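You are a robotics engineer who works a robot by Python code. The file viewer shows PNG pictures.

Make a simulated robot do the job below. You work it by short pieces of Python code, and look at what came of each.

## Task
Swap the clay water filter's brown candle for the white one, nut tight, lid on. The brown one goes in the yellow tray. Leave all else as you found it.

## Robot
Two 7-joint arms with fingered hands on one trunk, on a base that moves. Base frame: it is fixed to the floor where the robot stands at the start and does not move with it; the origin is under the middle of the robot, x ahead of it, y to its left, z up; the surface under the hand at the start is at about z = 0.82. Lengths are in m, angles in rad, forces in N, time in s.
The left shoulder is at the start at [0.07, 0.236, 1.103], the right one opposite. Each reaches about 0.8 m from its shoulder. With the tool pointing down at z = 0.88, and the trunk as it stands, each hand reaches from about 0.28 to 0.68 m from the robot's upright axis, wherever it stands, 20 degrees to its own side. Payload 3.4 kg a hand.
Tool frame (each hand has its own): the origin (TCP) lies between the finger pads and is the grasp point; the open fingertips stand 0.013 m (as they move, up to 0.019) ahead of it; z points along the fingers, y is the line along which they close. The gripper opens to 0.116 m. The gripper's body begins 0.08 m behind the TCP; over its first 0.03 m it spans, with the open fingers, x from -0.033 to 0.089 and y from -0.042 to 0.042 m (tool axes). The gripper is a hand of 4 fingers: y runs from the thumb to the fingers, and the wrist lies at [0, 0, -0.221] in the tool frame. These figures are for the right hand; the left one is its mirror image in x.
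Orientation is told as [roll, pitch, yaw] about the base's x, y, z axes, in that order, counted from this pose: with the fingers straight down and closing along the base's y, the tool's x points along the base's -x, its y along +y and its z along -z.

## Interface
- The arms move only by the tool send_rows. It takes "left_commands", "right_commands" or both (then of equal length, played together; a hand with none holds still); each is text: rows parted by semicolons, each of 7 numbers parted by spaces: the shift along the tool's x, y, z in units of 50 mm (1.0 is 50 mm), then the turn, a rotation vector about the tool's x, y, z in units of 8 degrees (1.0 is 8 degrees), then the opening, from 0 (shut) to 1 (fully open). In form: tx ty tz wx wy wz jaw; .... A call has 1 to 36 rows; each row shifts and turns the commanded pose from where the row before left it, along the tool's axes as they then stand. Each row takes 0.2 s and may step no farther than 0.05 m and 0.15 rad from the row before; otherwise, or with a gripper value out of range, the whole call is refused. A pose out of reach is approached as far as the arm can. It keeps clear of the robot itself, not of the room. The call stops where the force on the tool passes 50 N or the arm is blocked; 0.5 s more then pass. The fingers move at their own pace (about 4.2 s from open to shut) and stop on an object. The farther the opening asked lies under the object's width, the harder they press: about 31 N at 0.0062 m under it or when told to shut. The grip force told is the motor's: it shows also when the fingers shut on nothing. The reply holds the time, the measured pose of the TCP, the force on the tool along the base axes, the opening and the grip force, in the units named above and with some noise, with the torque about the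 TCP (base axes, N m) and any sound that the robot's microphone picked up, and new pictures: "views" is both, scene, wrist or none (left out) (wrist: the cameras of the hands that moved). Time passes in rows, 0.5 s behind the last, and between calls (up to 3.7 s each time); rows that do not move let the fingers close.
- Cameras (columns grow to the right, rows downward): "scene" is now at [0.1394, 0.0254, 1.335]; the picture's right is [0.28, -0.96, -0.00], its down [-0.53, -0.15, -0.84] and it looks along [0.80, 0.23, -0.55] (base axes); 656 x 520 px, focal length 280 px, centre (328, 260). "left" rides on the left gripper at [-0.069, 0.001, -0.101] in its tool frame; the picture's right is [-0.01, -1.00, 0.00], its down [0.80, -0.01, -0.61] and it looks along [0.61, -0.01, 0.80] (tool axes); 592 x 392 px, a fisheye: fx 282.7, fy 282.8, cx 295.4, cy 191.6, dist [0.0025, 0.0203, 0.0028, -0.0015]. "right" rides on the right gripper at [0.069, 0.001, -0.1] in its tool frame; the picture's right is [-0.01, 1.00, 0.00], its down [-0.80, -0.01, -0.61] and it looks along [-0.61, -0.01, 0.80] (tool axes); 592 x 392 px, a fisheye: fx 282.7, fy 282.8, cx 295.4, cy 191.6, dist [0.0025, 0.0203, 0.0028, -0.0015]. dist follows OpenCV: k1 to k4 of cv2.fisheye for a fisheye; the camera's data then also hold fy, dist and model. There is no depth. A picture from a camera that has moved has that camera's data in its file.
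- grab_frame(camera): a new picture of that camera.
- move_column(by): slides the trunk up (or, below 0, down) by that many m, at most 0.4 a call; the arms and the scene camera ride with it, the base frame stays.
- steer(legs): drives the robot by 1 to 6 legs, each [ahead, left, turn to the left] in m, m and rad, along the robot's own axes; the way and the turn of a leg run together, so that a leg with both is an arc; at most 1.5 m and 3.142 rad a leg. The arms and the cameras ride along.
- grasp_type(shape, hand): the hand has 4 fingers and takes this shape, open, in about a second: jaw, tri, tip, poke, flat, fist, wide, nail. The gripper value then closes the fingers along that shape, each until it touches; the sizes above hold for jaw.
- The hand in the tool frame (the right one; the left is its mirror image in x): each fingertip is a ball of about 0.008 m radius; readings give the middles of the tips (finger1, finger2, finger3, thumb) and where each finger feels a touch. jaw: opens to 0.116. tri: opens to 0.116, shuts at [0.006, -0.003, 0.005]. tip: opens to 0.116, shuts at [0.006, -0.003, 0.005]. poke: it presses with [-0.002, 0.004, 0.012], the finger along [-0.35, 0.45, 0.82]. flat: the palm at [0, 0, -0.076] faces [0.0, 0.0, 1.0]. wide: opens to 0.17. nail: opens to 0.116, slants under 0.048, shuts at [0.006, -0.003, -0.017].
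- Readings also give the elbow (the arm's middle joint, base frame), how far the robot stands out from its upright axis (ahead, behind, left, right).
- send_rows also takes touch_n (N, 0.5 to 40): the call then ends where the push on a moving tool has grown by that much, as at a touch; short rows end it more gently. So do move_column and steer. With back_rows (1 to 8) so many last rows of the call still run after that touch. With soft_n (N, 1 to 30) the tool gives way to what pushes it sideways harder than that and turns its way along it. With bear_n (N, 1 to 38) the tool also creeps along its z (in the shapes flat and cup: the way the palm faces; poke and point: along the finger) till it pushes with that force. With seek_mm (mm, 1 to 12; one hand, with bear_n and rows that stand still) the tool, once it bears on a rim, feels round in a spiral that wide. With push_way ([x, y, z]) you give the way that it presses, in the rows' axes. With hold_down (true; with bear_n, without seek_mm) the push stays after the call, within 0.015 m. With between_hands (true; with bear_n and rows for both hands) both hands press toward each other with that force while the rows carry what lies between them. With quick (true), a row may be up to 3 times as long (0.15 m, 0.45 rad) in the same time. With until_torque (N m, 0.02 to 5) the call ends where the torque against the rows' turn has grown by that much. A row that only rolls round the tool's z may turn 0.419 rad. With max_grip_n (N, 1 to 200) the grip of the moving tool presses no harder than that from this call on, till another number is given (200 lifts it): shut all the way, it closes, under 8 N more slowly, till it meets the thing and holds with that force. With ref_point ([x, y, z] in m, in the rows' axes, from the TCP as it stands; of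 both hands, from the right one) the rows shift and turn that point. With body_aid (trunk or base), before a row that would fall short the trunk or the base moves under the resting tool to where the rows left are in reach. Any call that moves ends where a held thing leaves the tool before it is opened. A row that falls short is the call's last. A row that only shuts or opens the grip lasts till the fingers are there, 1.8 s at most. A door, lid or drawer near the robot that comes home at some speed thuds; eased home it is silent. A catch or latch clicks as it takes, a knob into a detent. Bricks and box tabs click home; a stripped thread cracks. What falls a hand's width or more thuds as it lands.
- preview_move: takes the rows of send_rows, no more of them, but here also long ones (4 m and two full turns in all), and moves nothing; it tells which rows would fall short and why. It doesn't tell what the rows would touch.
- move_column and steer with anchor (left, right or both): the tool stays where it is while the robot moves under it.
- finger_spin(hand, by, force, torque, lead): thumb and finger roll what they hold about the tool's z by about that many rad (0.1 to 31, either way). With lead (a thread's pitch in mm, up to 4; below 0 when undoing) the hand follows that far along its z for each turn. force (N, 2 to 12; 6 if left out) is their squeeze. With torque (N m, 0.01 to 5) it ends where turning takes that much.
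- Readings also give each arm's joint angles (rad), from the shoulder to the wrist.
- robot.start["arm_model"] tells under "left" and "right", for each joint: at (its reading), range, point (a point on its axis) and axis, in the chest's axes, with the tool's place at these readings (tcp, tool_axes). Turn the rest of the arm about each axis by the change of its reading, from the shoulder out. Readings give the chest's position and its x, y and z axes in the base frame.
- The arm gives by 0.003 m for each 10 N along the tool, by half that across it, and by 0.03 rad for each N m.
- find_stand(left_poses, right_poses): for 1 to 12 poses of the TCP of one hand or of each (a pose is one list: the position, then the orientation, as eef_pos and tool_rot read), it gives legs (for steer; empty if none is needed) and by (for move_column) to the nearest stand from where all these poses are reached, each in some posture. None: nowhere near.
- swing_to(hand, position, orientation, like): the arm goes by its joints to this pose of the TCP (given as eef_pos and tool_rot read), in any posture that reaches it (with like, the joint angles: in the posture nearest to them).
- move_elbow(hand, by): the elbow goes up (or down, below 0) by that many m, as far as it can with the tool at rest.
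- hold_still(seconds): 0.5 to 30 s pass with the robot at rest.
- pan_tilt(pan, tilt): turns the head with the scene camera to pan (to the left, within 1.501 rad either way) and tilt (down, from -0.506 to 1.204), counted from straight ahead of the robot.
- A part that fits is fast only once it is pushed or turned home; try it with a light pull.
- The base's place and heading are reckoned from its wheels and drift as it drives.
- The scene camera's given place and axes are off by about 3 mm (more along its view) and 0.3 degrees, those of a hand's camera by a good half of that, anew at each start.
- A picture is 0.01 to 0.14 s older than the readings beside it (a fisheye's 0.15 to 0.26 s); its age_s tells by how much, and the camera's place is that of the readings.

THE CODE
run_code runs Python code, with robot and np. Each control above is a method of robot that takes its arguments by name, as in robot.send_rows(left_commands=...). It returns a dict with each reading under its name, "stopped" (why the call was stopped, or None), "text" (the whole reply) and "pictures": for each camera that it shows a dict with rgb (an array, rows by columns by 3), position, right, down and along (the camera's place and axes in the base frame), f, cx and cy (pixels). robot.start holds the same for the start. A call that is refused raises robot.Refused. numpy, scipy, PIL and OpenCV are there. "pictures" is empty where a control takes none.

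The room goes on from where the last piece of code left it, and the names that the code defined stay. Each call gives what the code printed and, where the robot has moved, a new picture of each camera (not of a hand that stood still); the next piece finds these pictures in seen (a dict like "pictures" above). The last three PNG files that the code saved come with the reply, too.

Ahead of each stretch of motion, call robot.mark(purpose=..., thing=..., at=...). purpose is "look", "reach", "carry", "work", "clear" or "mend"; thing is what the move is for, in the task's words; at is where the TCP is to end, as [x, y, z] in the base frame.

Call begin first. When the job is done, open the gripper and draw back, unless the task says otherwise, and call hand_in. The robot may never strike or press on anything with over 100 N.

Request:
begin()

```text
The code runs in /workdir/runs/start0.
t: 0.0
left_eef_pos: [0.3744, 0.1727, 1.1429]
left_tool_rot: [0.0, 0.001, 0.002]
left_contact_force: [-0.4, 0.6, -0.9]
left_wrist_torque: [0.02, 0.0, 0.04]
left_gripper_width: 0.1161
left_finger_force: 0.0
left_shape: jaw
left_fingertips: [[-0.0182, 0.0654, 0.0041], [0.0196, 0.0659, 0.005], [0.019, -0.0659, 0.0051], [-0.0192, -0.0663, 0.0058]]
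left_joint angles: [2.15, 0.789, -1.398, 1.798, -0.995, 2.011, -0.393]
left_elbow: [0.2448, 0.4096, 1.2233]
right_eef_pos: [0.5437, -0.1668, 1.1867]
right_tool_rot: [0.0, 0.0, 0.0]
right_contact_force: [-0.3, 0.2, 0.7]
right_wrist_torque: [-0.01, -0.02, -0.02]
right_gripper_width: 0.1159
right_finger_force: 0.0
right_shape: jaw
right_fingertips: [[0.0186, 0.0655, 0.0049], [-0.0189, 0.0654, 0.0052], [-0.0191, -0.0664, 0.0048], [0.0191, -0.0654, 0.0049]]
right_joint angles: [2.246, 0.188, -1.874, 0.625, -1.04, 2.009, 2.023]
right_elbow: [0.2868, -0.2598, 1.2651]
trunk travel left (down, up): [-0.61, 0.33]
robot x, y, heading: [0.0014, -0.0007, -0.0]
stands out: [0.593, 0.263, 0.479, 0.331]
chest position: [0.0029, 0.0001, 1.1027]
chest axes: [[1.0, 0.0, -0.0029], [0.0, 1.0, -0.0004], [0.0029, 0.0004, 1.0]]
head pan, tilt: [0.283, 0.578]
at 0 s; pictures: scene, right, left
```

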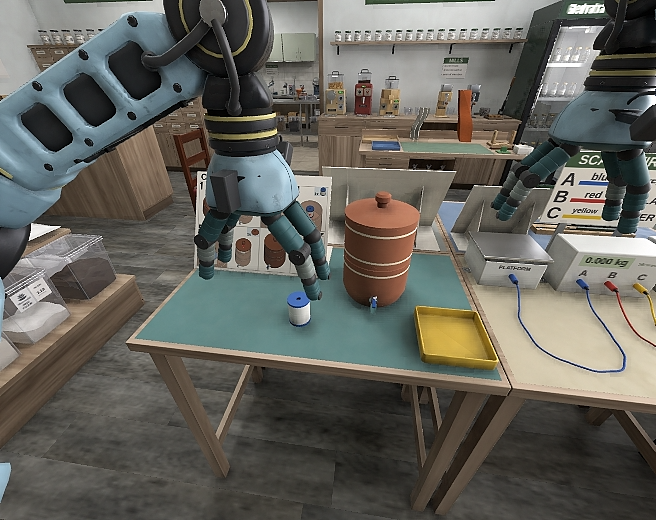

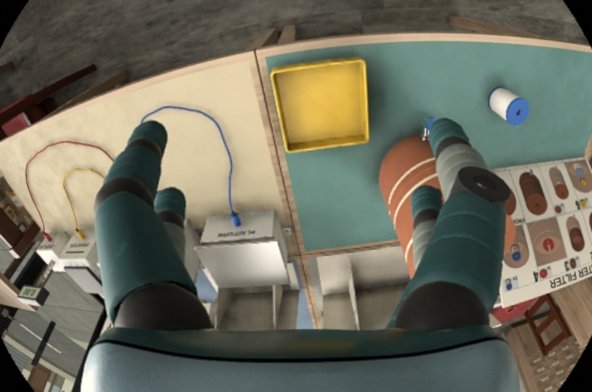

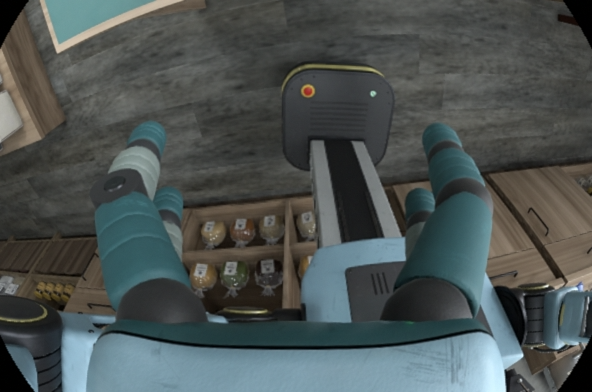

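```python
from PIL import Image
import cv2, json
print(robot.start.keys())
P=robot.start['pictures']
for k,v in P.items():
    print(k,{a:(b if a!='rgb' else b.shape) for a,b in v.items()})
def crop(p,box,s,name):
    im=Image.fromarray(p['rgb']).crop(box)
    im=im.resize((int(im.width*s),int(im.height*s)),Image.LANCZOS); im.save(name)
crop(P['scene'],(180,150,520,390),4,'a.png')
im=Image.fromarray(P['right']['rgb']).crop((350,40,592,330)).rotate(180); im.resize((im.width*4,im.height*4),Image.LANCZOS).save('b.png')
print(robot.start['arm_model'])
```

```text
dict_keys(['stopped', 'text', 't', 'left_eef_pos', 'left_tool_rot', 'left_contact_force', 'left_wrist_torque', 'left_gripper_width', 'left_finger_force', 'left_shape', 'left_fingertips', 'left_joint angles', 'left_elbow', 'right_eef_pos', 'right_tool_rot', 'right_contact_force', 'right_wrist_torque', 'right_gripper_width', 'right_finger_force', 'right_shape', 'right_fingertips', 'right_joint angles', 'right_elbow', 'trunk travel left (down, up)', 'robot x, y, heading', 'stands out', 'chest position', 'chest axes', 'head pan, tilt', 'pictures', 'arm_model'])
scene {'position': array([0.1394, 0.0254, 1.335 ]), 'right': array([ 2.795e-01, -9.602e-01, -4.000e-04]), 'down': array([-0.5266, -0.1529, -0.8363]), 'along': array([ 0.8029,  0.2339, -0.5483]), 'f': 280.1, 'cx': 328.0, 'cy': 260.0, 'age_s': 0.024, 'rgb': (520, 656, 3)}
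right {'position': array([ 0.4771, -0.1636,  1.2874]), 'right': array([ 8.6e-03,  1.0e+00, -1.0e-04]), 'down': array([ 0.7951, -0.0068,  0.6064]), 'along': array([ 0.6064, -0.0053, -0.7951]), 'f': 282.7, 'cx': 295.4, 'cy': 191.6, 'fy': 282.8, 'dist': array([ 0.0025,  0.0203,  0.0028, -0.0015]), 'model': 'fisheye', 'age_s': 0.201, 'rgb': (392, 592, 3)}
left {'position': array([0.4423, 0.174 , 1.2467]), 'right': array([ 1.170e-02, -9.999e-01, -5.000e-04]), 'down': array([-0.7943, -0.0096,  0.6074]), 'along': array([-0.6074, -0.0067, -0.7943]), 'f': 282.7, 'cx': 295.4, 'cy': 191.6, 'fy': 282.8, 'dist': array([ 0.0025,  0.0203,  0.0028, -0.0015]), 'model': 'fisheye', 'age_s': 0.227, 'rgb': (392, 592, 3)}
{'left': {'at': [2.14955, 0.78941, -1.39801, 1.79769, -0.99519, 2.01027, -0.39235], 'range': [[-1.15192, 2.96706], [-0.40143, 2.56563], [-2.56563, 2.56563], [0.03491, 2.51327], [-2.86234, 2.86234], [-2.00713, 2.00713], [-3.00197, 3.00197]], 'point': [[0.0668, 0.1687, 0.0004], [0.0668, 0.2356, 0.0004], [0.1151, 0.2939, 0.0321], [0.2418, 0.4099, 0.1214], [0.2949, 0.3441, 0.1771], [0.3661, 0.1716, 0.2652], [0.3664, 0.1716, 0.2102]], 'axis': [[0.0, -1.0, -0.0004], [-0.5494, -0.0003, 0.8356], [-0.5884, -0.7098, -0.3872], [0.6432, -0.1208, -0.7561], [-0.345, 0.8358, -0.4271], [0.9235, 0.3835, 0.0045], [-0.0048, -0.0001, 1.0]], 'slides': [False, False, False, False, False, False, False], 'tcp': [0.3672, 0.1716, 0.0438], 'tool_axes': [[-1.0, -0.0012, -0.0048], [-0.0012, 1.0, 0.0001], [0.0048, 0.0001, -1.0]]}, 'right': {'at': [2.24589, 0.18937, -1.87518, 0.62535, -1.04091, 2.00905, 2.02336], 'range': [[-1.15192, 2.96706], [-0.40143, 2.56563], [-2.56563, 2.56563], [0.03491, 2.51327], [-2.86234, 2.86234], [-2.00713, 2.00713], [-3.00197, 3.00197]], 'point': [[0.0668, -0.1696, 0.0002], [0.0668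, -0.2365, 0.0002], [0.1296, -0.252, 0.0507], [0.2854, -0.2612, 0.1652], [0.3695, -0.2477, 0.22], [0.5371, -0.1661, 0.3085], [0.5374, -0.166, 0.2535]], 'axis': [[0.0, -1.0, -0.0004], [0.6272, 0.0003, -0.7789], [0.7649, -0.1884, 0.6159], [-0.5544, 0.2941, 0.7785], [0.8121, 0.3957, 0.4289], [-0.4372, 0.8994, -0.0019], [0.0053, 0.0005, -1.0]], 'slides': [False, False, False, False, False, False, False], 'tcp': [0.5383, -0.166, 0.0871], 'tool_axes': [[-1.0, 0.0001, -0.0053], [0.0001, 1.0, 0.0005], [0.0053, 0.0005, -1.0]]}}
at 0 s; pictures: a.png, b.png
```

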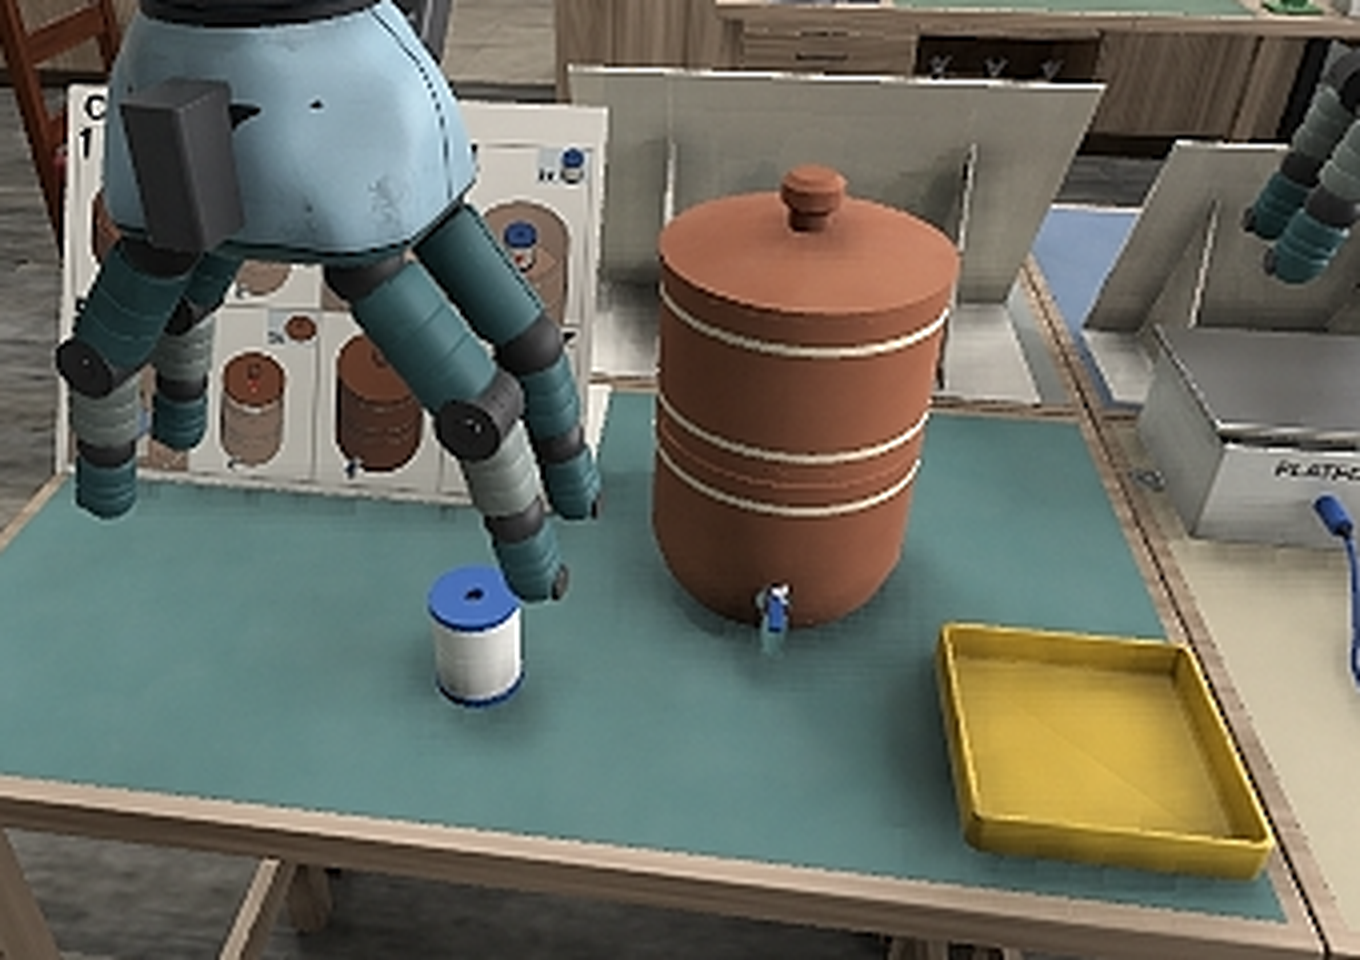

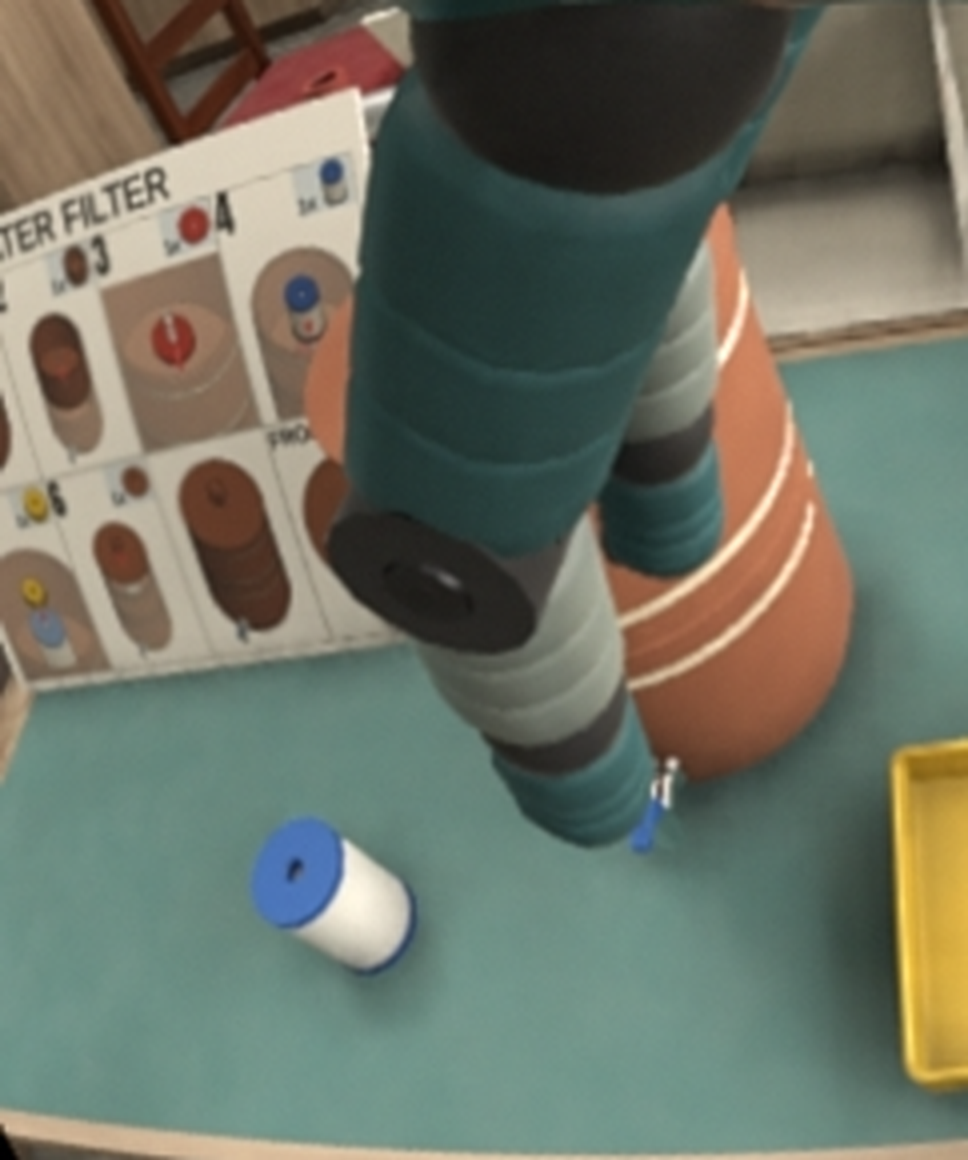

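```python
from scipy.spatial.transform import Rotation as Rot
def ray(p,u,v):
    if p.get('model')=='fisheye':
        K=np.array([[p['f'],0,p['cx']],[0,p['fy'],p['cy']],[0,0,1.]])
        x=(u-p['cx'])/p['f']; y=(v-p['cy'])/p['fy']; td=np.hypot(x,y); th=td; k=p['dist']
        for _ in range(20):
            th=td/(1+k[0]*th**2+k[1]*th**4+k[2]*th**6+k[3]*th**8)
        s=np.sin(th)/max(td,1e-9)
        d=x*s*p['right']+y*s*p['down']+np.cos(th)*p['along']
    else:
        d=(u-p['cx'])/p['f']*p['right']+(v-p['cy'])/p['f']*p['down']+p['along']
    return np.array(p['position']),d/np.linalg.norm(d)
def proj(p,X):
    X=np.atleast_2d(X)-p['position']
    x=X@p['right'];y=X@p['down'];z=X@p['along']
    if p.get('model')=='fisheye':
        r=np.hypot(x,y);th=np.arctan2(r,z);k=p['dist']
        td=th*(1+k[0]*th**2+k[1]*th**4+k[2]*th**6+k[3]*th**8)
        return np.stack([p['cx']+p['f']*td*x/np.maximum(r,1e-9),p['cy']+p['fy']*td*y/np.maximum(r,1e-9)],-1)
    return np.stack([p['cx']+p['f']*x/z,p['cy']+p['f']*y/z],-1)
def onz(p,u,v,z):
    o,d=ray(p,u,v); return o+d*(z-o[2])/d[2]
def tri(*obs):
    A=np.zeros((3,3));b=np.zeros(3);R=[]
    for p,u,v in obs:
        o,d=ray(p,u,v);M=np.eye(3)-np.outer(d,d);A+=M;b+=M@o;R.append((o,M))
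    X=np.linalg.solve(A,b);return X,[float(np.linalg.norm(M@(X-o))) for o,M in R]
np.set_printoptions(precision=4,suppress=True)
S=P['scene'];Rr=P['right']
def sa(x,y): return (180+x/4-.5,150+y/4-.5)
def sb(x,y): return (592-x/4-.5,330-y/4-.5)
print('candle hole',tri((S,*sa(475,594)),(Rr,*sb(295,869))))
print('tray corner far-left',tri((S,*sa(945,626)),(Rr,*sb(897,752))))
print('tray corner near-left',tri((S,*sa(975,817)),(Rr,*sb(912,1083))))
print('tap',tri((S,*sa(776,630)),(Rr,*sb(640,848))))
for n,uv in dict(fl=(128,341),fr=(510,388),br=(447,251),bl=(196,268)).items(): print(n,onz(S,*uv,0.82))
print('table corner', tri((S,*sa(1283,920)),(Rr,266,57)), tri((S,*sa(1079,423)),(Rr,301,250)))
for z in (1.05,1.08,1.1,1.12): print(z,onz(S,*sa(813,178),z))
crop(Rr,(230,10,592,310),3.5,'b.png')
```

```text
candle hole (array([0.6047, 0.2335, 0.8938]), [0.002224548535854236, 0.002224548535854237])
tray corner far-left (array([ 0.698 , -0.0397,  0.8573]), [0.0014251912058933637, 0.0014251912058933869])
tray corner near-left (array([ 0.5549, -0.0593,  0.8563]), [0.0020725233223200874, 0.0020725233223199083])
tap (array([0.6359, 0.0586, 0.8837]), [0.0014538531664448297, 0.0014538531664447369])
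fl [0.4335 0.5961 0.82  ]
fr [ 0.551  -0.2291  0.82  ]
br [ 1.0661 -0.1416  0.82  ]
bl [0.7302 0.6395 0.82  ]
table corner (array([ 0.5578, -0.2105,  0.8297]), [0.0005292690261762771, 0.0005292690261762937]) (array([ 1.0183, -0.1492,  0.8261]), [0.00705392309492049, 0.007053923094920389])
1.05 [0.9357 0.0921 1.05  ]
1.08 [0.8519 0.0851 1.08  ]
1.1 [0.796  0.0804 1.1   ]
1.12 [0.7401 0.0757 1.12  ]
at 0 s; pictures: b.png
```

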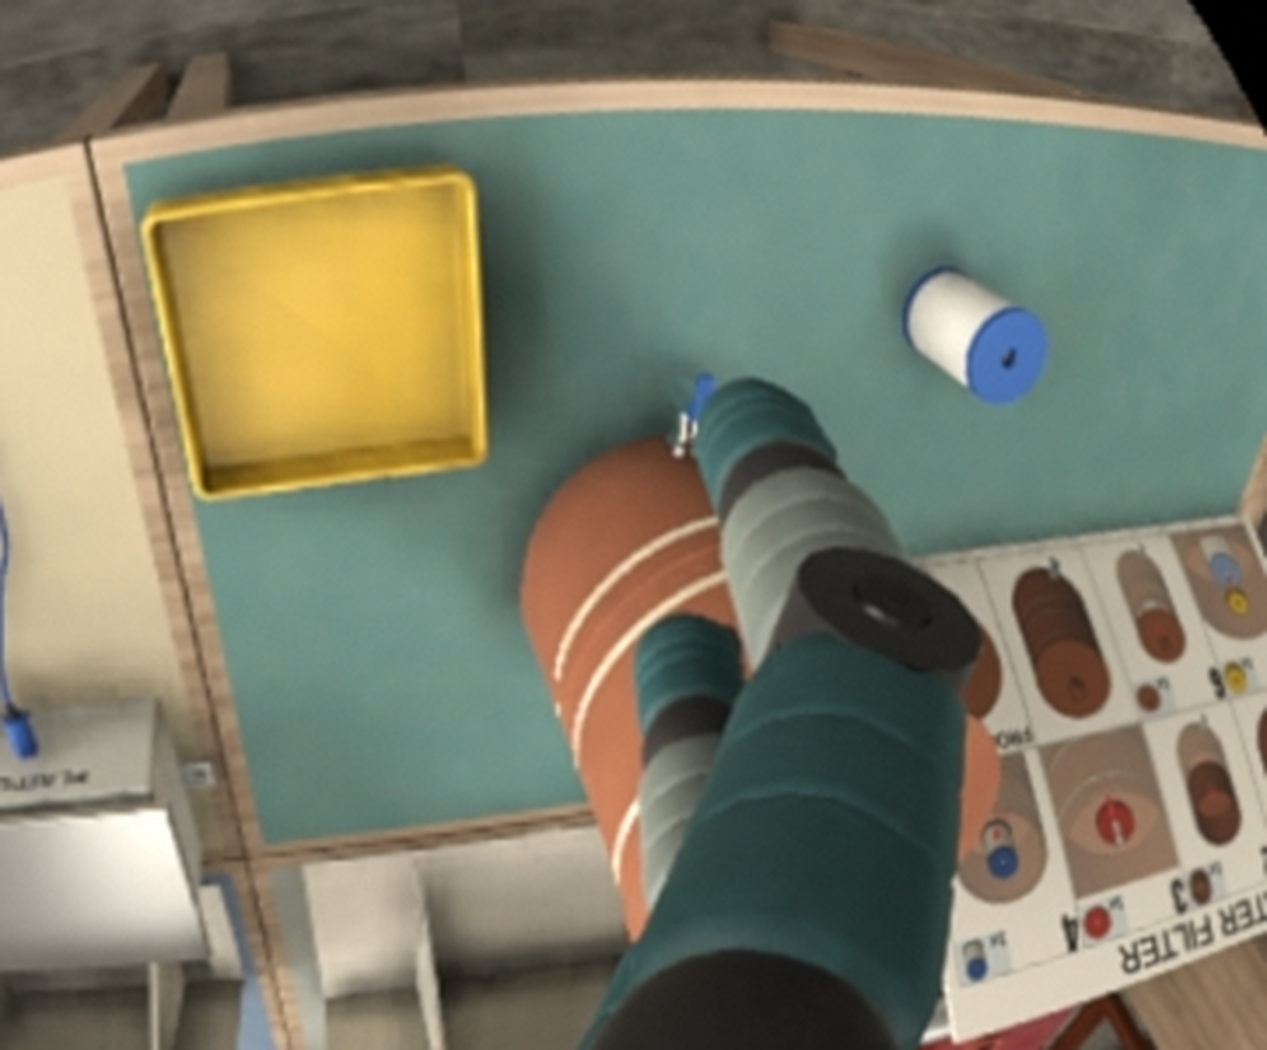

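```python
L=P['left']
for uv in [(412,508),(422,514),(436,510),(222,476),(228,470),(258,382),(422,405)]: print(uv,onz(S,*uv,0))
for z in (0.1,0.2,0.3): print(z,[onz(L,*uv,z) for uv in [(335,65),(282,100),(394,105)]])
from scipy.optimize import least_squares
def circ(c,r,n=180):
    t=np.linspace(0,2*np.pi,n);return np.array(c)+r*np.stack([np.cos(t),np.sin(t),0*t],-1)
def cd(p,c,r,pts):
    q=proj(p,circ(c,r,1440)); return [np.min(np.linalg.norm(q-np.array(a),axis=1)) for a in pts]
def overlay(p,curves,box,s,name):
    im=Image.fromarray(p['rgb']).crop(box);im=np.array(im.resize((int(im.width*s),int(im.height*s)),Image.LANCZOS))
    for c in curves:
        q=(proj(p,c)+.5-np.array(box[:2]))*s
        for a in q: cv2.circle(im,(int(round(a[0])),int(round(a[1]))),1,(0,255,0),-1)
    Image.fromarray(im).save(name)
def sc(x,y): return (230+x/3.5-.5,10+y/3.5-.5)
def f(x):
    r=[]
    r+=cd(S,[x[0],x[1],x[3]],x[2],[sa(660,450),sa(700,484),sa(760,508),sa(820,511),sa(880,494),sa(915,466)])
    r+=cd(Rr,[x[0],x[1],x[3]],x[2],[sc(557,670),sc(570,620),sc(610,570),sc(660,538),sc(712,521)])
    r+=cd(S,[x[0],x[1],x[4]],x[2],[sa(660,402),sa(700,434),sa(760,456),sa(820,460),sa(880,447),sa(926,416)])
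    r+=cd(Rr,[x[0],x[1],x[4]],x[2],[sc(576,750),sc(588,690),sc(625,632),sc(670,597),sc(720,574)])
    return r
o=least_squares(f,[.76,.077,.088,.93,.97],diff_step=1e-3);print(o.x,o.fun)
c=o.x
overlay(S,[circ([c[0],c[1],z],c[2]) for z in (c[3],c[4],1.07)]+[circ([c[0],c[1],1.11],.018,30)],(320,170,450,330),7,'a.png')
crop(S,(120,320,656,520),2.5,'b.png')
```

```text
(412, 508) [ 0.5749 -0.1708  0.    ]
(422, 514) [ 0.5676 -0.2065  0.    ]
(436, 510) [ 0.5937 -0.2559  0.    ]
(222, 476) [0.4651 0.5618 0.    ]
(228, 470) [0.4896 0.5503 0.    ]
(258, 382) [0.8763 0.6213 0.    ]
(422, 405) [ 0.9884 -0.2024  0.    ]
0.1 [array([0.2081, 0.0126, 0.1   ]), array([0.0503, 0.2265, 0.1   ]), array([ 0.0491, -0.2629,  0.1   ])]
0.2 [array([0.2285, 0.0266, 0.2   ]), array([0.0845, 0.2219, 0.2   ]), array([ 0.0834, -0.2248,  0.2   ])]
0.3 [array([0.2489, 0.0407, 0.3   ]), array([0.1187, 0.2173, 0.3   ]), array([ 0.1177, -0.1867,  0.3   ])]
[0.7605 0.0736 0.0856 0.9392 0.9759] [0.4743 0.9563 0.6983 1.293  2.5478 2.2501 0.1412 1.9507 2.032  0.9416
 0.3468 1.0512 0.3957 0.529  1.1272 2.2678 1.9615 0.4561 0.483  1.6726
 1.1581 0.189 ]
at 0 s; pictures: a.png, b.png
```

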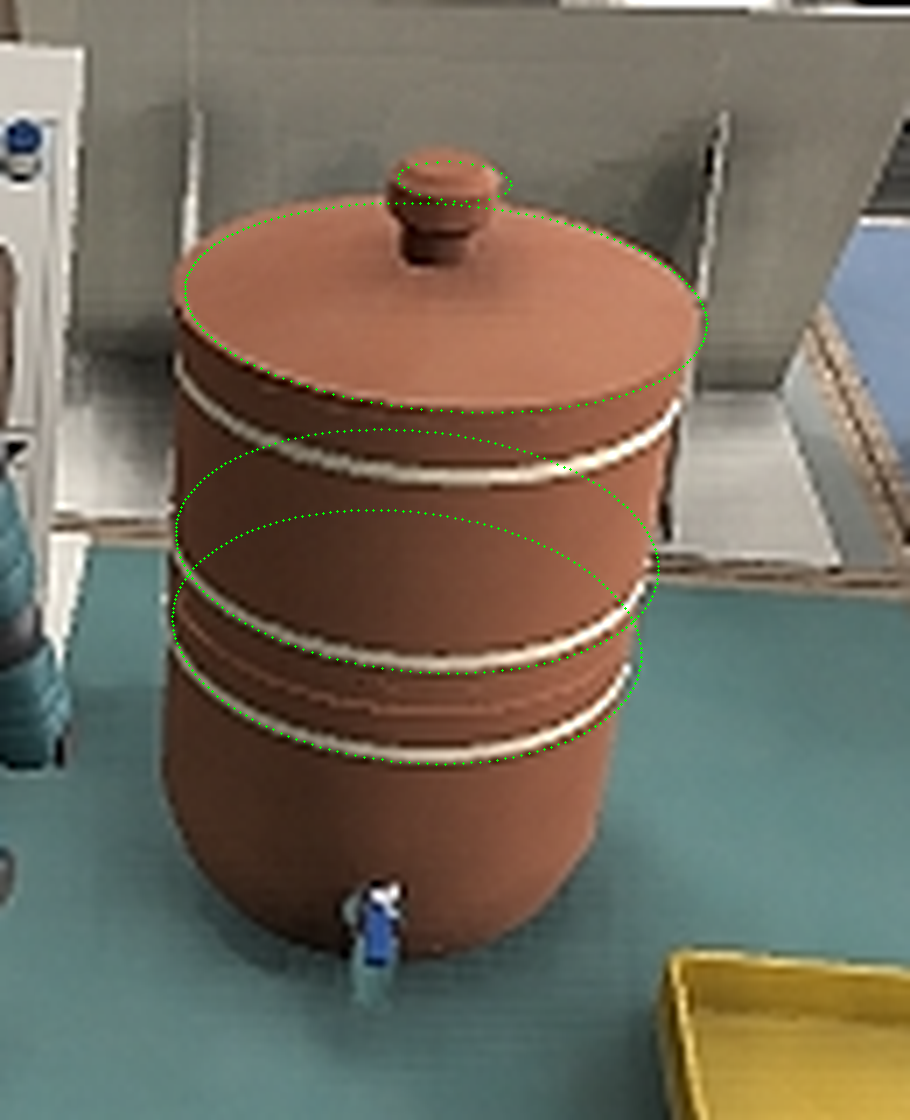

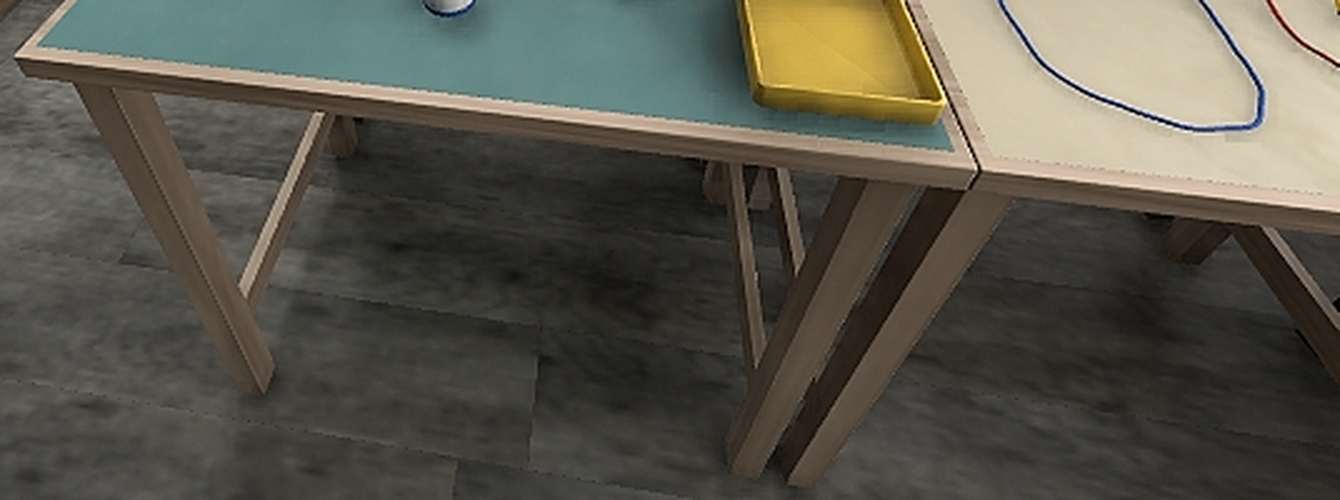

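```python
AM=robot.start['arm_model']
R0=np.diag([-1.,1,-1])
def rpy2R(rpy): return Rot.from_euler('xyz',rpy).as_matrix()@R0
def R2rpy(R): return Rot.from_matrix(R@R0.T).as_euler('xyz')
def fk(h,q):
    m=AM[h];R=np.eye(3);t=np.zeros(3);pts=[]
    for i in range(7):
        a=np.array(m['axis'][i]);p=np.array(m['point'][i]);pts.append(R@p+t)
        Ri=Rot.from_rotvec(a/np.linalg.norm(a)*(q[i]-m['at'][i])).as_matrix()
        t=t+R@(p-Ri@p);R=R@Ri
    return R@np.array(m['tcp'])+t,R@np.array(m['tool_axes']).T,np.array(pts)
def ik(h,pos,R,chest,Rc,q0):
    lo,hi=np.array(AM[h]['range']).T
    pl=Rc.T@(np.array(pos)-chest);Rl=Rc.T@R
    q0=np.clip(q0,lo+.021,hi-.021)
    def f(q):
        p,Rq,_=fk(h,q)
        return np.r_[(p-pl)*10,Rot.from_matrix(Rq@Rl.T).as_rotvec()*2,0.01*(q-q0),0.03*((q-(lo+hi)/2)/((hi-lo)/2))**5]
    o=least_squares(f,q0,bounds=(lo+.02,hi-.02));return o.x,np.linalg.norm(o.fun[:6])/10,fk(h,o.x)[2]@Rc.T+chest
for (x,y,hd,dz) in [(0.32,0.03,0.0,0.24),(0.32,0.02,0.14,0.24)]:
    ch=np.array([x,y,1.103+dz]);Rc=Rot.from_euler('z',hd).as_matrix();print(x,y,hd,dz)
    for h in ('left','right'):
        for n,p in dict(pothi=(.76,.076,1.2),potlo=(.76,.076,1.01),white=(.605,.233,.87),tray=(.635,-.12,.88),lidL=(.62,.40,.86),lidR=(.82,-.09,.86)).items():
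            q,e,pts=ik(h,p,rpy2R([0,0,0]),ch,Rc,AM[h]['at']);print(' ',h,n,round(e,4),q.round(2),pts[3].round(2))
```

```text
0.32 0.03 0.0 0.24
  left pothi 0.0 [ 1.95  0.42 -1.77  1.69 -1.23  1.49 -0.35] [0.63 0.35 1.44]
  left potlo 0.0 [ 1.46  0.41 -1.78  1.65 -1.7   1.33 -0.3 ] [0.65 0.35 1.31]
  left white 0.0 [ 0.96  1.02 -1.85  2.11 -2.32  1.12 -0.25] [0.52 0.48 1.24]
  left tray 0.0001 [ 0.96 -0.26 -1.77  1.13 -2.1   1.31 -0.05] [0.6  0.17 1.19]
  left lidL 0.0 [ 0.94  1.39 -1.8   1.93 -2.08  0.84 -0.82] [0.44 0.53 1.29]
  left lidR 0.0304 [ 1.01 -0.38 -1.58  0.41 -2.    1.08 -0.69] [0.59 0.14 1.21]
  right pothi 0.0001 [ 2.18  0.01 -2.05  1.42 -0.86  1.28  2.72] [ 0.62 -0.19  1.49]
  right potlo 0.0001 [ 1.4   0.1  -1.72  1.38 -1.71  1.38  2.88] [ 0.66 -0.2   1.29]
  right white 0.0131 [ 0.66 -0.38 -1.52  1.   -2.49  1.4   2.98] [ 0.54 -0.08  1.15]
  right tray 0.0001 [ 0.61  0.82 -1.36  2.02 -2.37  1.39  2.77] [ 0.51 -0.39  1.18]
  right lidL 0.1308 [ 0.63 -0.38 -1.54  0.99 -2.52  1.    2.98] [ 0.53 -0.08  1.15]
  right lidR 0.0 [ 1.16  0.35 -1.8   1.12 -1.79  1.08  2.44] [ 0.63 -0.27  1.23]
0.32 0.02 0.14 0.24
  left pothi 0.0 [ 1.94  0.24 -1.76  1.54 -1.21  1.49 -0.46] [0.6  0.34 1.44]
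  left potlo 0.0 [ 1.46  0.23 -1.78  1.5  -1.67  1.33 -0.41] [0.62 0.33 1.31]
  left white 0.0 [ 1.03  0.87 -1.86  2.02 -2.24  1.14 -0.36] [0.49 0.48 1.24]
  left tray 0.0002 [ 0.88 -0.38 -1.73  1.01 -2.18  1.35 -0.2 ] [0.55 0.16 1.18]
  left lidL 0.0 [ 1.01  1.22 -1.79  1.83 -2.02  0.93 -0.92] [0.42 0.52 1.27]
  left lidR 0.0513 [ 0.97 -0.38 -1.57  0.55 -2.09  1.05 -0.68] [0.57 0.16 1.21]
  right pothi 0.0001 [ 2.27  0.14 -2.16  1.57 -0.82  1.22  2.78] [ 0.64 -0.19  1.51]
  right potlo 0.0002 [ 1.76  0.14 -2.15  1.53 -1.33  1.04  2.98] [ 0.69 -0.18  1.38]
  right white 0.0003 [ 0.6  -0.37 -1.34  0.96 -2.64  1.48  2.98] [ 0.54 -0.06  1.14]
  right tray 0.0001 [ 0.36  0.92 -1.14  2.11 -2.45  1.41  2.82] [ 0.52 -0.39  1.17]
  right lidL 0.1141 [ 0.71 -0.38 -1.48  0.9  -2.43  1.02  2.98] [ 0.56 -0.06  1.16]
  right lidR 0.0001 [ 1.11  0.57 -1.74  1.31 -1.87  1.08  2.56] [ 0.65 -0.3   1.23]
at 0 s; pictures: none, as the robot has not moved
```

```python
robot.mark(purpose='reach',thing='lid of the clay water filter',at=[0.68,0.19,1.38])
r=robot.move_column(by=0.24);print(r['stopped'])
S1=robot.grab_frame(camera='scene')['pictures']['scene']
R1=robot.grab_frame(camera='right')['pictures']['right']
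r=robot.steer(legs=[[0.305,0.02,0.0]]);print(r['stopped'])
S2=r['pictures']['scene']
r=robot.pan_tilt(pan=0.15,tilt=1.0);print(r['text'])
S3=r['pictures']['scene']
crop(S2,(100,220,480,520),3.5,'a.png')
```

```text
None
None
t: 7.9
left_eef_pos: [0.6785, 0.1912, 1.384]
left_tool_rot: [-0.002, 0.001, 0.004]
left_contact_force: [-0.2, 0.8, 0.2]
left_wrist_torque: [-0.01, 0.02, -0.05]
left_gripper_width: 0.1161
left_finger_force: 0.0
left_shape: jaw
left_fingertips: [[-0.0182, 0.0654, 0.0041], [0.0196, 0.0659, 0.005], [0.019, -0.0659, 0.0051], [-0.0192, -0.0663, 0.0058]]
left_joint angles: [2.15, 0.791, -1.398, 1.798, -0.995, 2.011, -0.393]
left_elbow: [0.5515, 0.4254, 1.4638]
right_eef_pos: [0.8501, -0.1446, 1.4263]
right_tool_rot: [0.0, 0.002, 0.002]
right_contact_force: [0.5, 0.5, 0.3]
right_wrist_torque: [0.0, 0.02, -0.02]
right_gripper_width: 0.1159
right_finger_force: 0.2
right_shape: jaw
right_fingertips: [[0.0186, 0.0655, 0.0049], [-0.0189, 0.0654, 0.0052], [-0.0191, -0.0664, 0.0048], [0.0191, -0.0654, 0.0049]]
right_joint angles: [2.246, 0.187, -1.88, 0.623, -1.037, 2.009, 2.023]
right_elbow: [0.5965, -0.2398, 1.5046]
trunk travel left (down, up): [-0.85, 0.09]
robot x, y, heading: [0.2996, 0.019, 0.006]
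stands out: [0.594, 0.263, 0.479, 0.33]
chest position: [0.3097, 0.0189, 1.3433]
chest axes: [[1.0, 0.0019, -0.003], [-0.0019, 1.0, -0.0005], [0.003, 0.0005, 1.0]]
head pan, tilt: [0.15, 0.998]
at 8 s; pictures: scene, right, left, a.png
```

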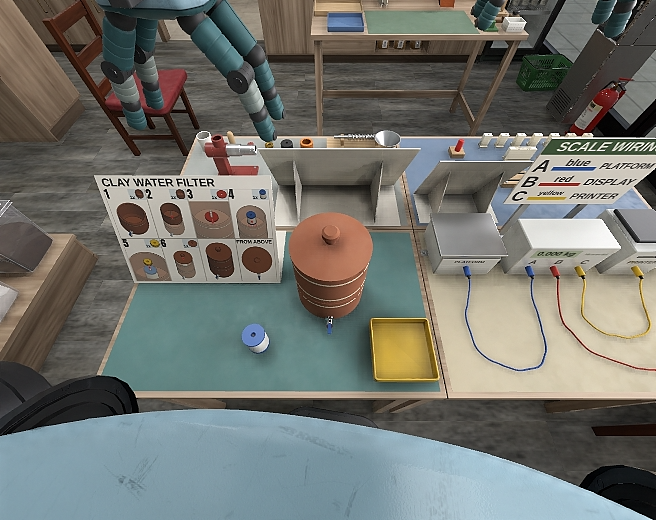

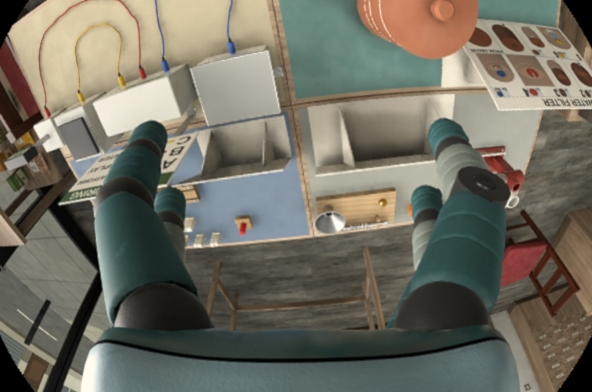

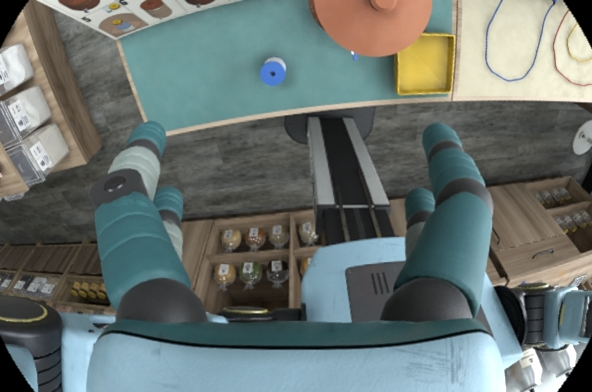

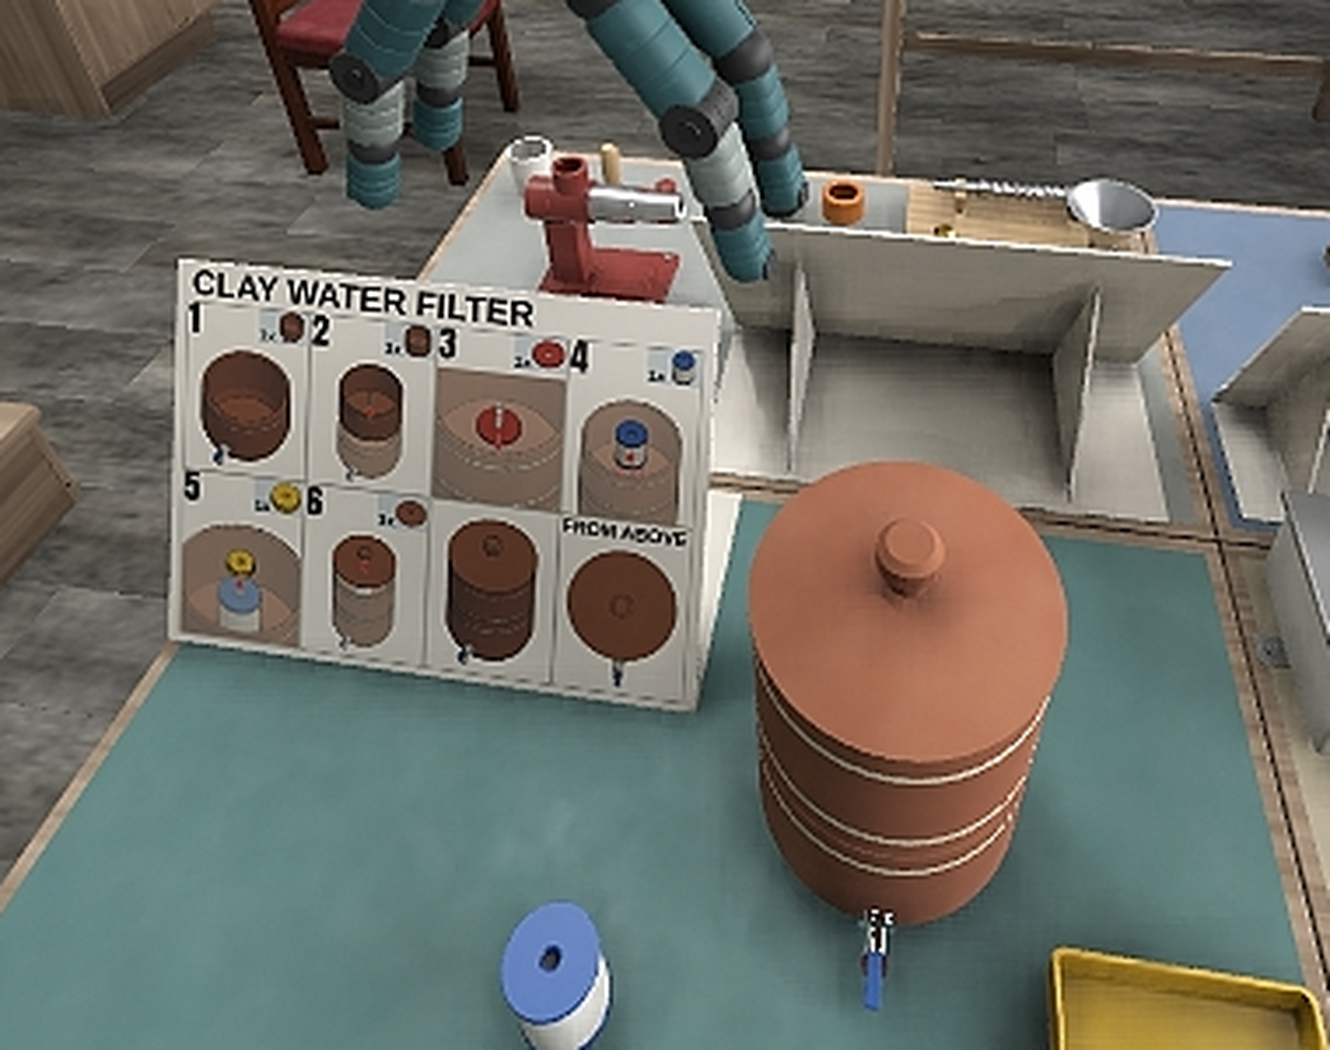

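```python
def grab(cam,n=4):
    ps=[robot.grab_frame(camera=cam)['pictures'][cam] for _ in range(n)]
    p=dict(ps[-1]);p['rgb']=np.mean([q['rgb'] for q in ps],0).round().astype(np.uint8)
    for k in ('position','right','down','along'): p[k]=np.mean([q[k] for q in ps],0)
    return p
S3=grab('scene');L3=grab('left');R3=grab('right')
print(S3['position'],seen['scene']['position'],L3['position'],R3['position'])
def sheet(items,name):
    ims=[]
    for p,box,s,curves in items:
        im=Image.fromarray(p['rgb']).crop(box);im=np.array(im.resize((int(im.width*s),int(im.height*s)),Image.BICUBIC))
        for c in curves:
            q=(proj(p,c)+.5-np.array(box[:2]))*s
            for a in q: cv2.circle(im,(int(round(a[0])),int(round(a[1]))),1,(0,255,0),-1)
        ims.append(im)
    H=max(i.shape[0] for i in ims)
    Image.fromarray(np.hstack([np.pad(i,((0,H-i.shape[0]),(0,0),(0,0))) for i in ims])).save(name)
sheet([(S3,(280,200,380,340),5,[]),(L3,(300,0,440,70),4,[]),(R3,(370,0,490,70),4,[])],'a.png')
sheet([(S3,(235,315,275,360),12,[]),(L3,(255,50,295,95),12,[])],'b.png')
sheet([(S3,(310,215,350,255),12,[]),(L3,(365,0,405,40),12,[]),(R3,(422,0,462,40),12,[])],'c.png')
```

```text
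[0.4279 0.0294 1.541 ] [0.4279 0.0294 1.541 ] [0.7473 0.1939 1.4859] [ 0.7828 -0.1446  1.5277]
at 8 s; pictures: a.png, b.png, c.png
```

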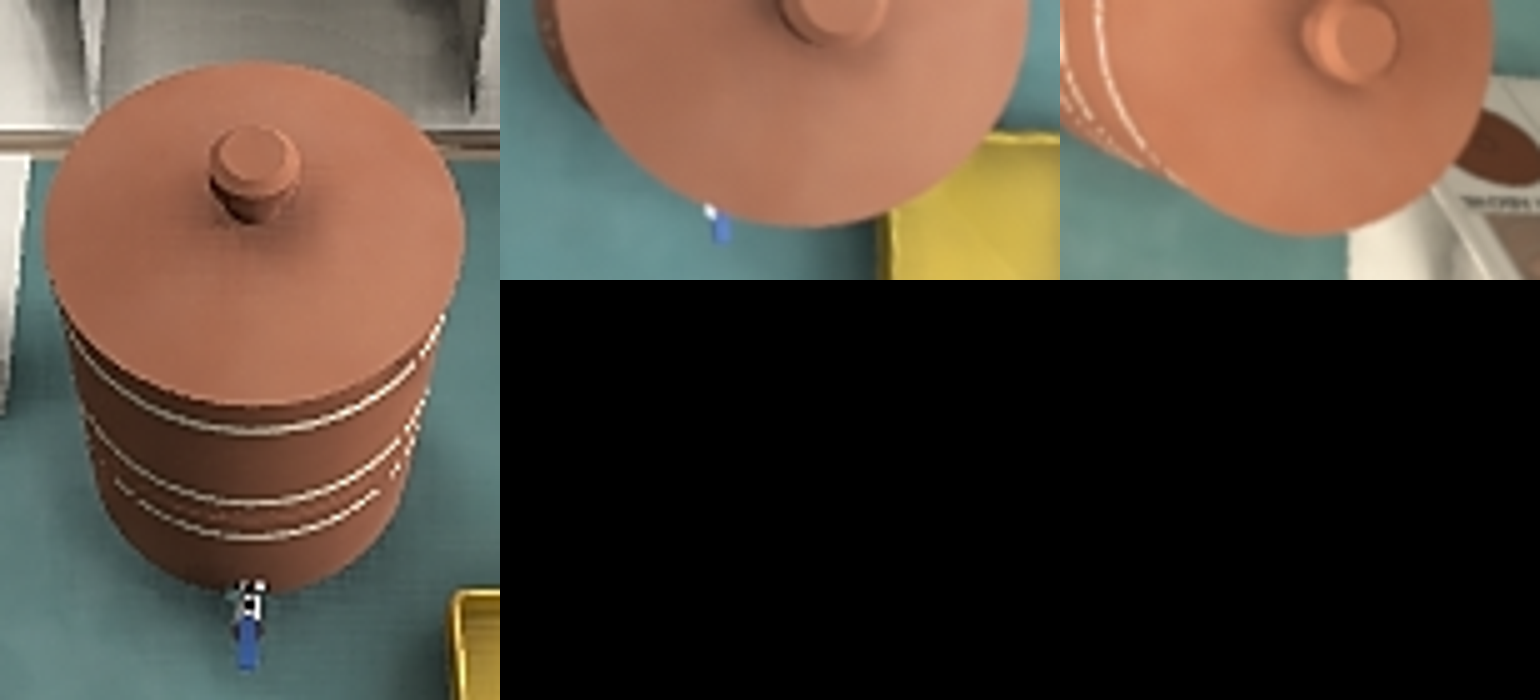

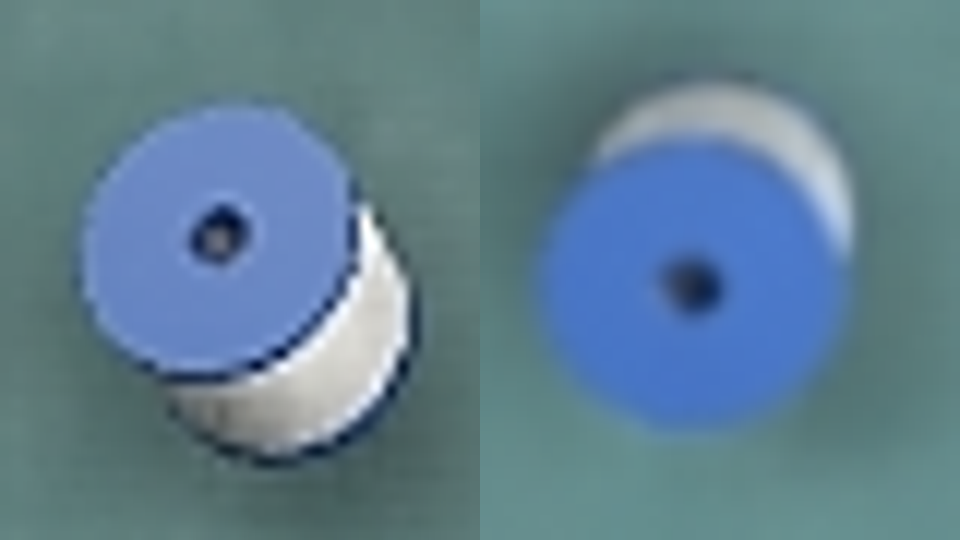

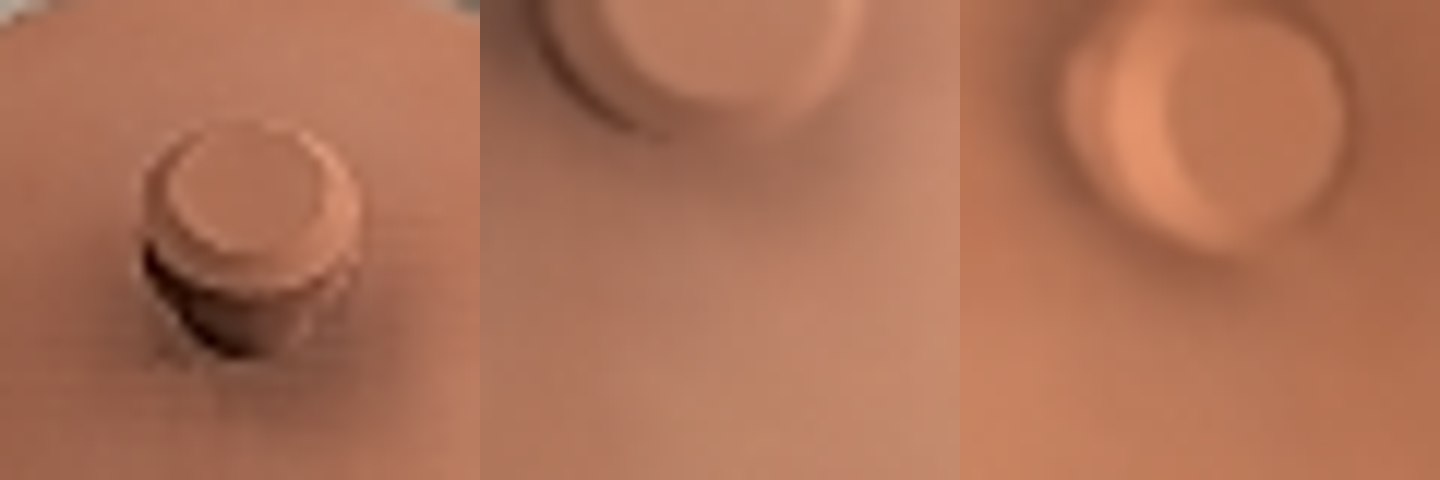

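```python
def px(box,s,x,y,off=0): return (box[0]+(x-off)/s-.5,box[1]+y/s-.5)
k=tri((S3,*px((310,215),12,248,187)),(R3,*px((422,0),12,1255,118,960)));print('knob',k)
w=tri((S3,*px((235,315),12,220,236)),(L3,*px((255,50),12,690,286,480)));print('white',w)
a=[px((280,200),5,*q) for q in [(45,235),(75,145),(160,80),(252,61),(350,82),(435,150),(465,235),(420,338),(340,390),(255,404),(160,386),(85,330)]]
b=[px((300,0),4,*q,500) for q in [(560,20),(600,125),(700,203),(810,227),(900,208),(985,135),(1027,20)]]
c_=[px((370,0),4,*q,1060) for q in [(1220,207),(1310,235),(1400,212),(1465,140),(1493,40)]]
o=least_squares(lambda x:cd(S3,x[:3],x[3],a)+cd(L3,x[:3],x[3],b)+cd(R3,x[:3],x[3],c_),[.76,.077,1.07,.088],diff_step=1e-3);print(o.x,o.fun)
lid=o.x;K=k[0];W=w[0]
cur=[circ(lid[:3],lid[3]),circ(K,.0125,30),circ(K-[0,0,.005],.017,40),circ(K-[0,0,.014],.017,40),circ(K-[0,0,.034],.011,30)]
sheet([(S3,(310,215,350,255),12,cur),(S,(365,185,405,225),12,cur),(R3,(422,0,462,40),12,cur)],'c.png')
cur=[circ(W,.0275,50),circ(W,.0055,12),circ([W[0],W[1],.825],.0275,50)]
sheet([(S3,(235,315,275,360),12,cur),(L3,(255,50,295,95),12,cur),(S,(280,285,320,330),12,cur)],'b.png')
for uv in [(372,320),(429,320),(438,379),(374,380)]: print('tray',onz(S3,*uv,.856))
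for uv in [(135,283),(281,282),(95,392),(443,397)]: print('card/edge',onz(S3,*uv,.825))
print('card top', tri((S3,94,176),(S,197,171)),tri((S3,274,176),(S,331.5,177)))
```

```text
knob (array([0.7649, 0.0761, 1.1149]), [0.0010967145328353671, 0.0010967145328354827])
white (array([0.606 , 0.2388, 0.8901]), [0.002649082303626063, 0.0026490823036260033])
[0.7664 0.0798 1.0656 0.0864] [1.2475 0.3    0.8357 1.6563 1.807  1.9141 2.2099 0.8217 0.0586 0.7366
 1.1935 2.0293 1.9581 2.5985 0.922  0.1834 0.2099 1.6171 1.6983 0.7188
 1.1259 1.31   1.8577 0.626 ]
tray [ 0.698  -0.0428  0.856 ]
tray [ 0.7201 -0.1866  0.856 ]
tray [ 0.5801 -0.2013  0.856 ]
tray [ 0.5558 -0.057   0.856 ]
card/edge [0.718  0.6367 0.825 ]
card/edge [0.7851 0.2216 0.825 ]
card/edge [0.4368 0.5803 0.825 ]
card/edge [ 0.5492 -0.2209  0.825 ]
card top (array([0.8591, 0.6523, 1.0928]), [0.000306099402810886, 0.0003060994028109212]) (array([0.9289, 0.2404, 1.0879]), [0.004138519510288315, 0.004138519510288135])
at 8 s; pictures: c.png, b.png
```

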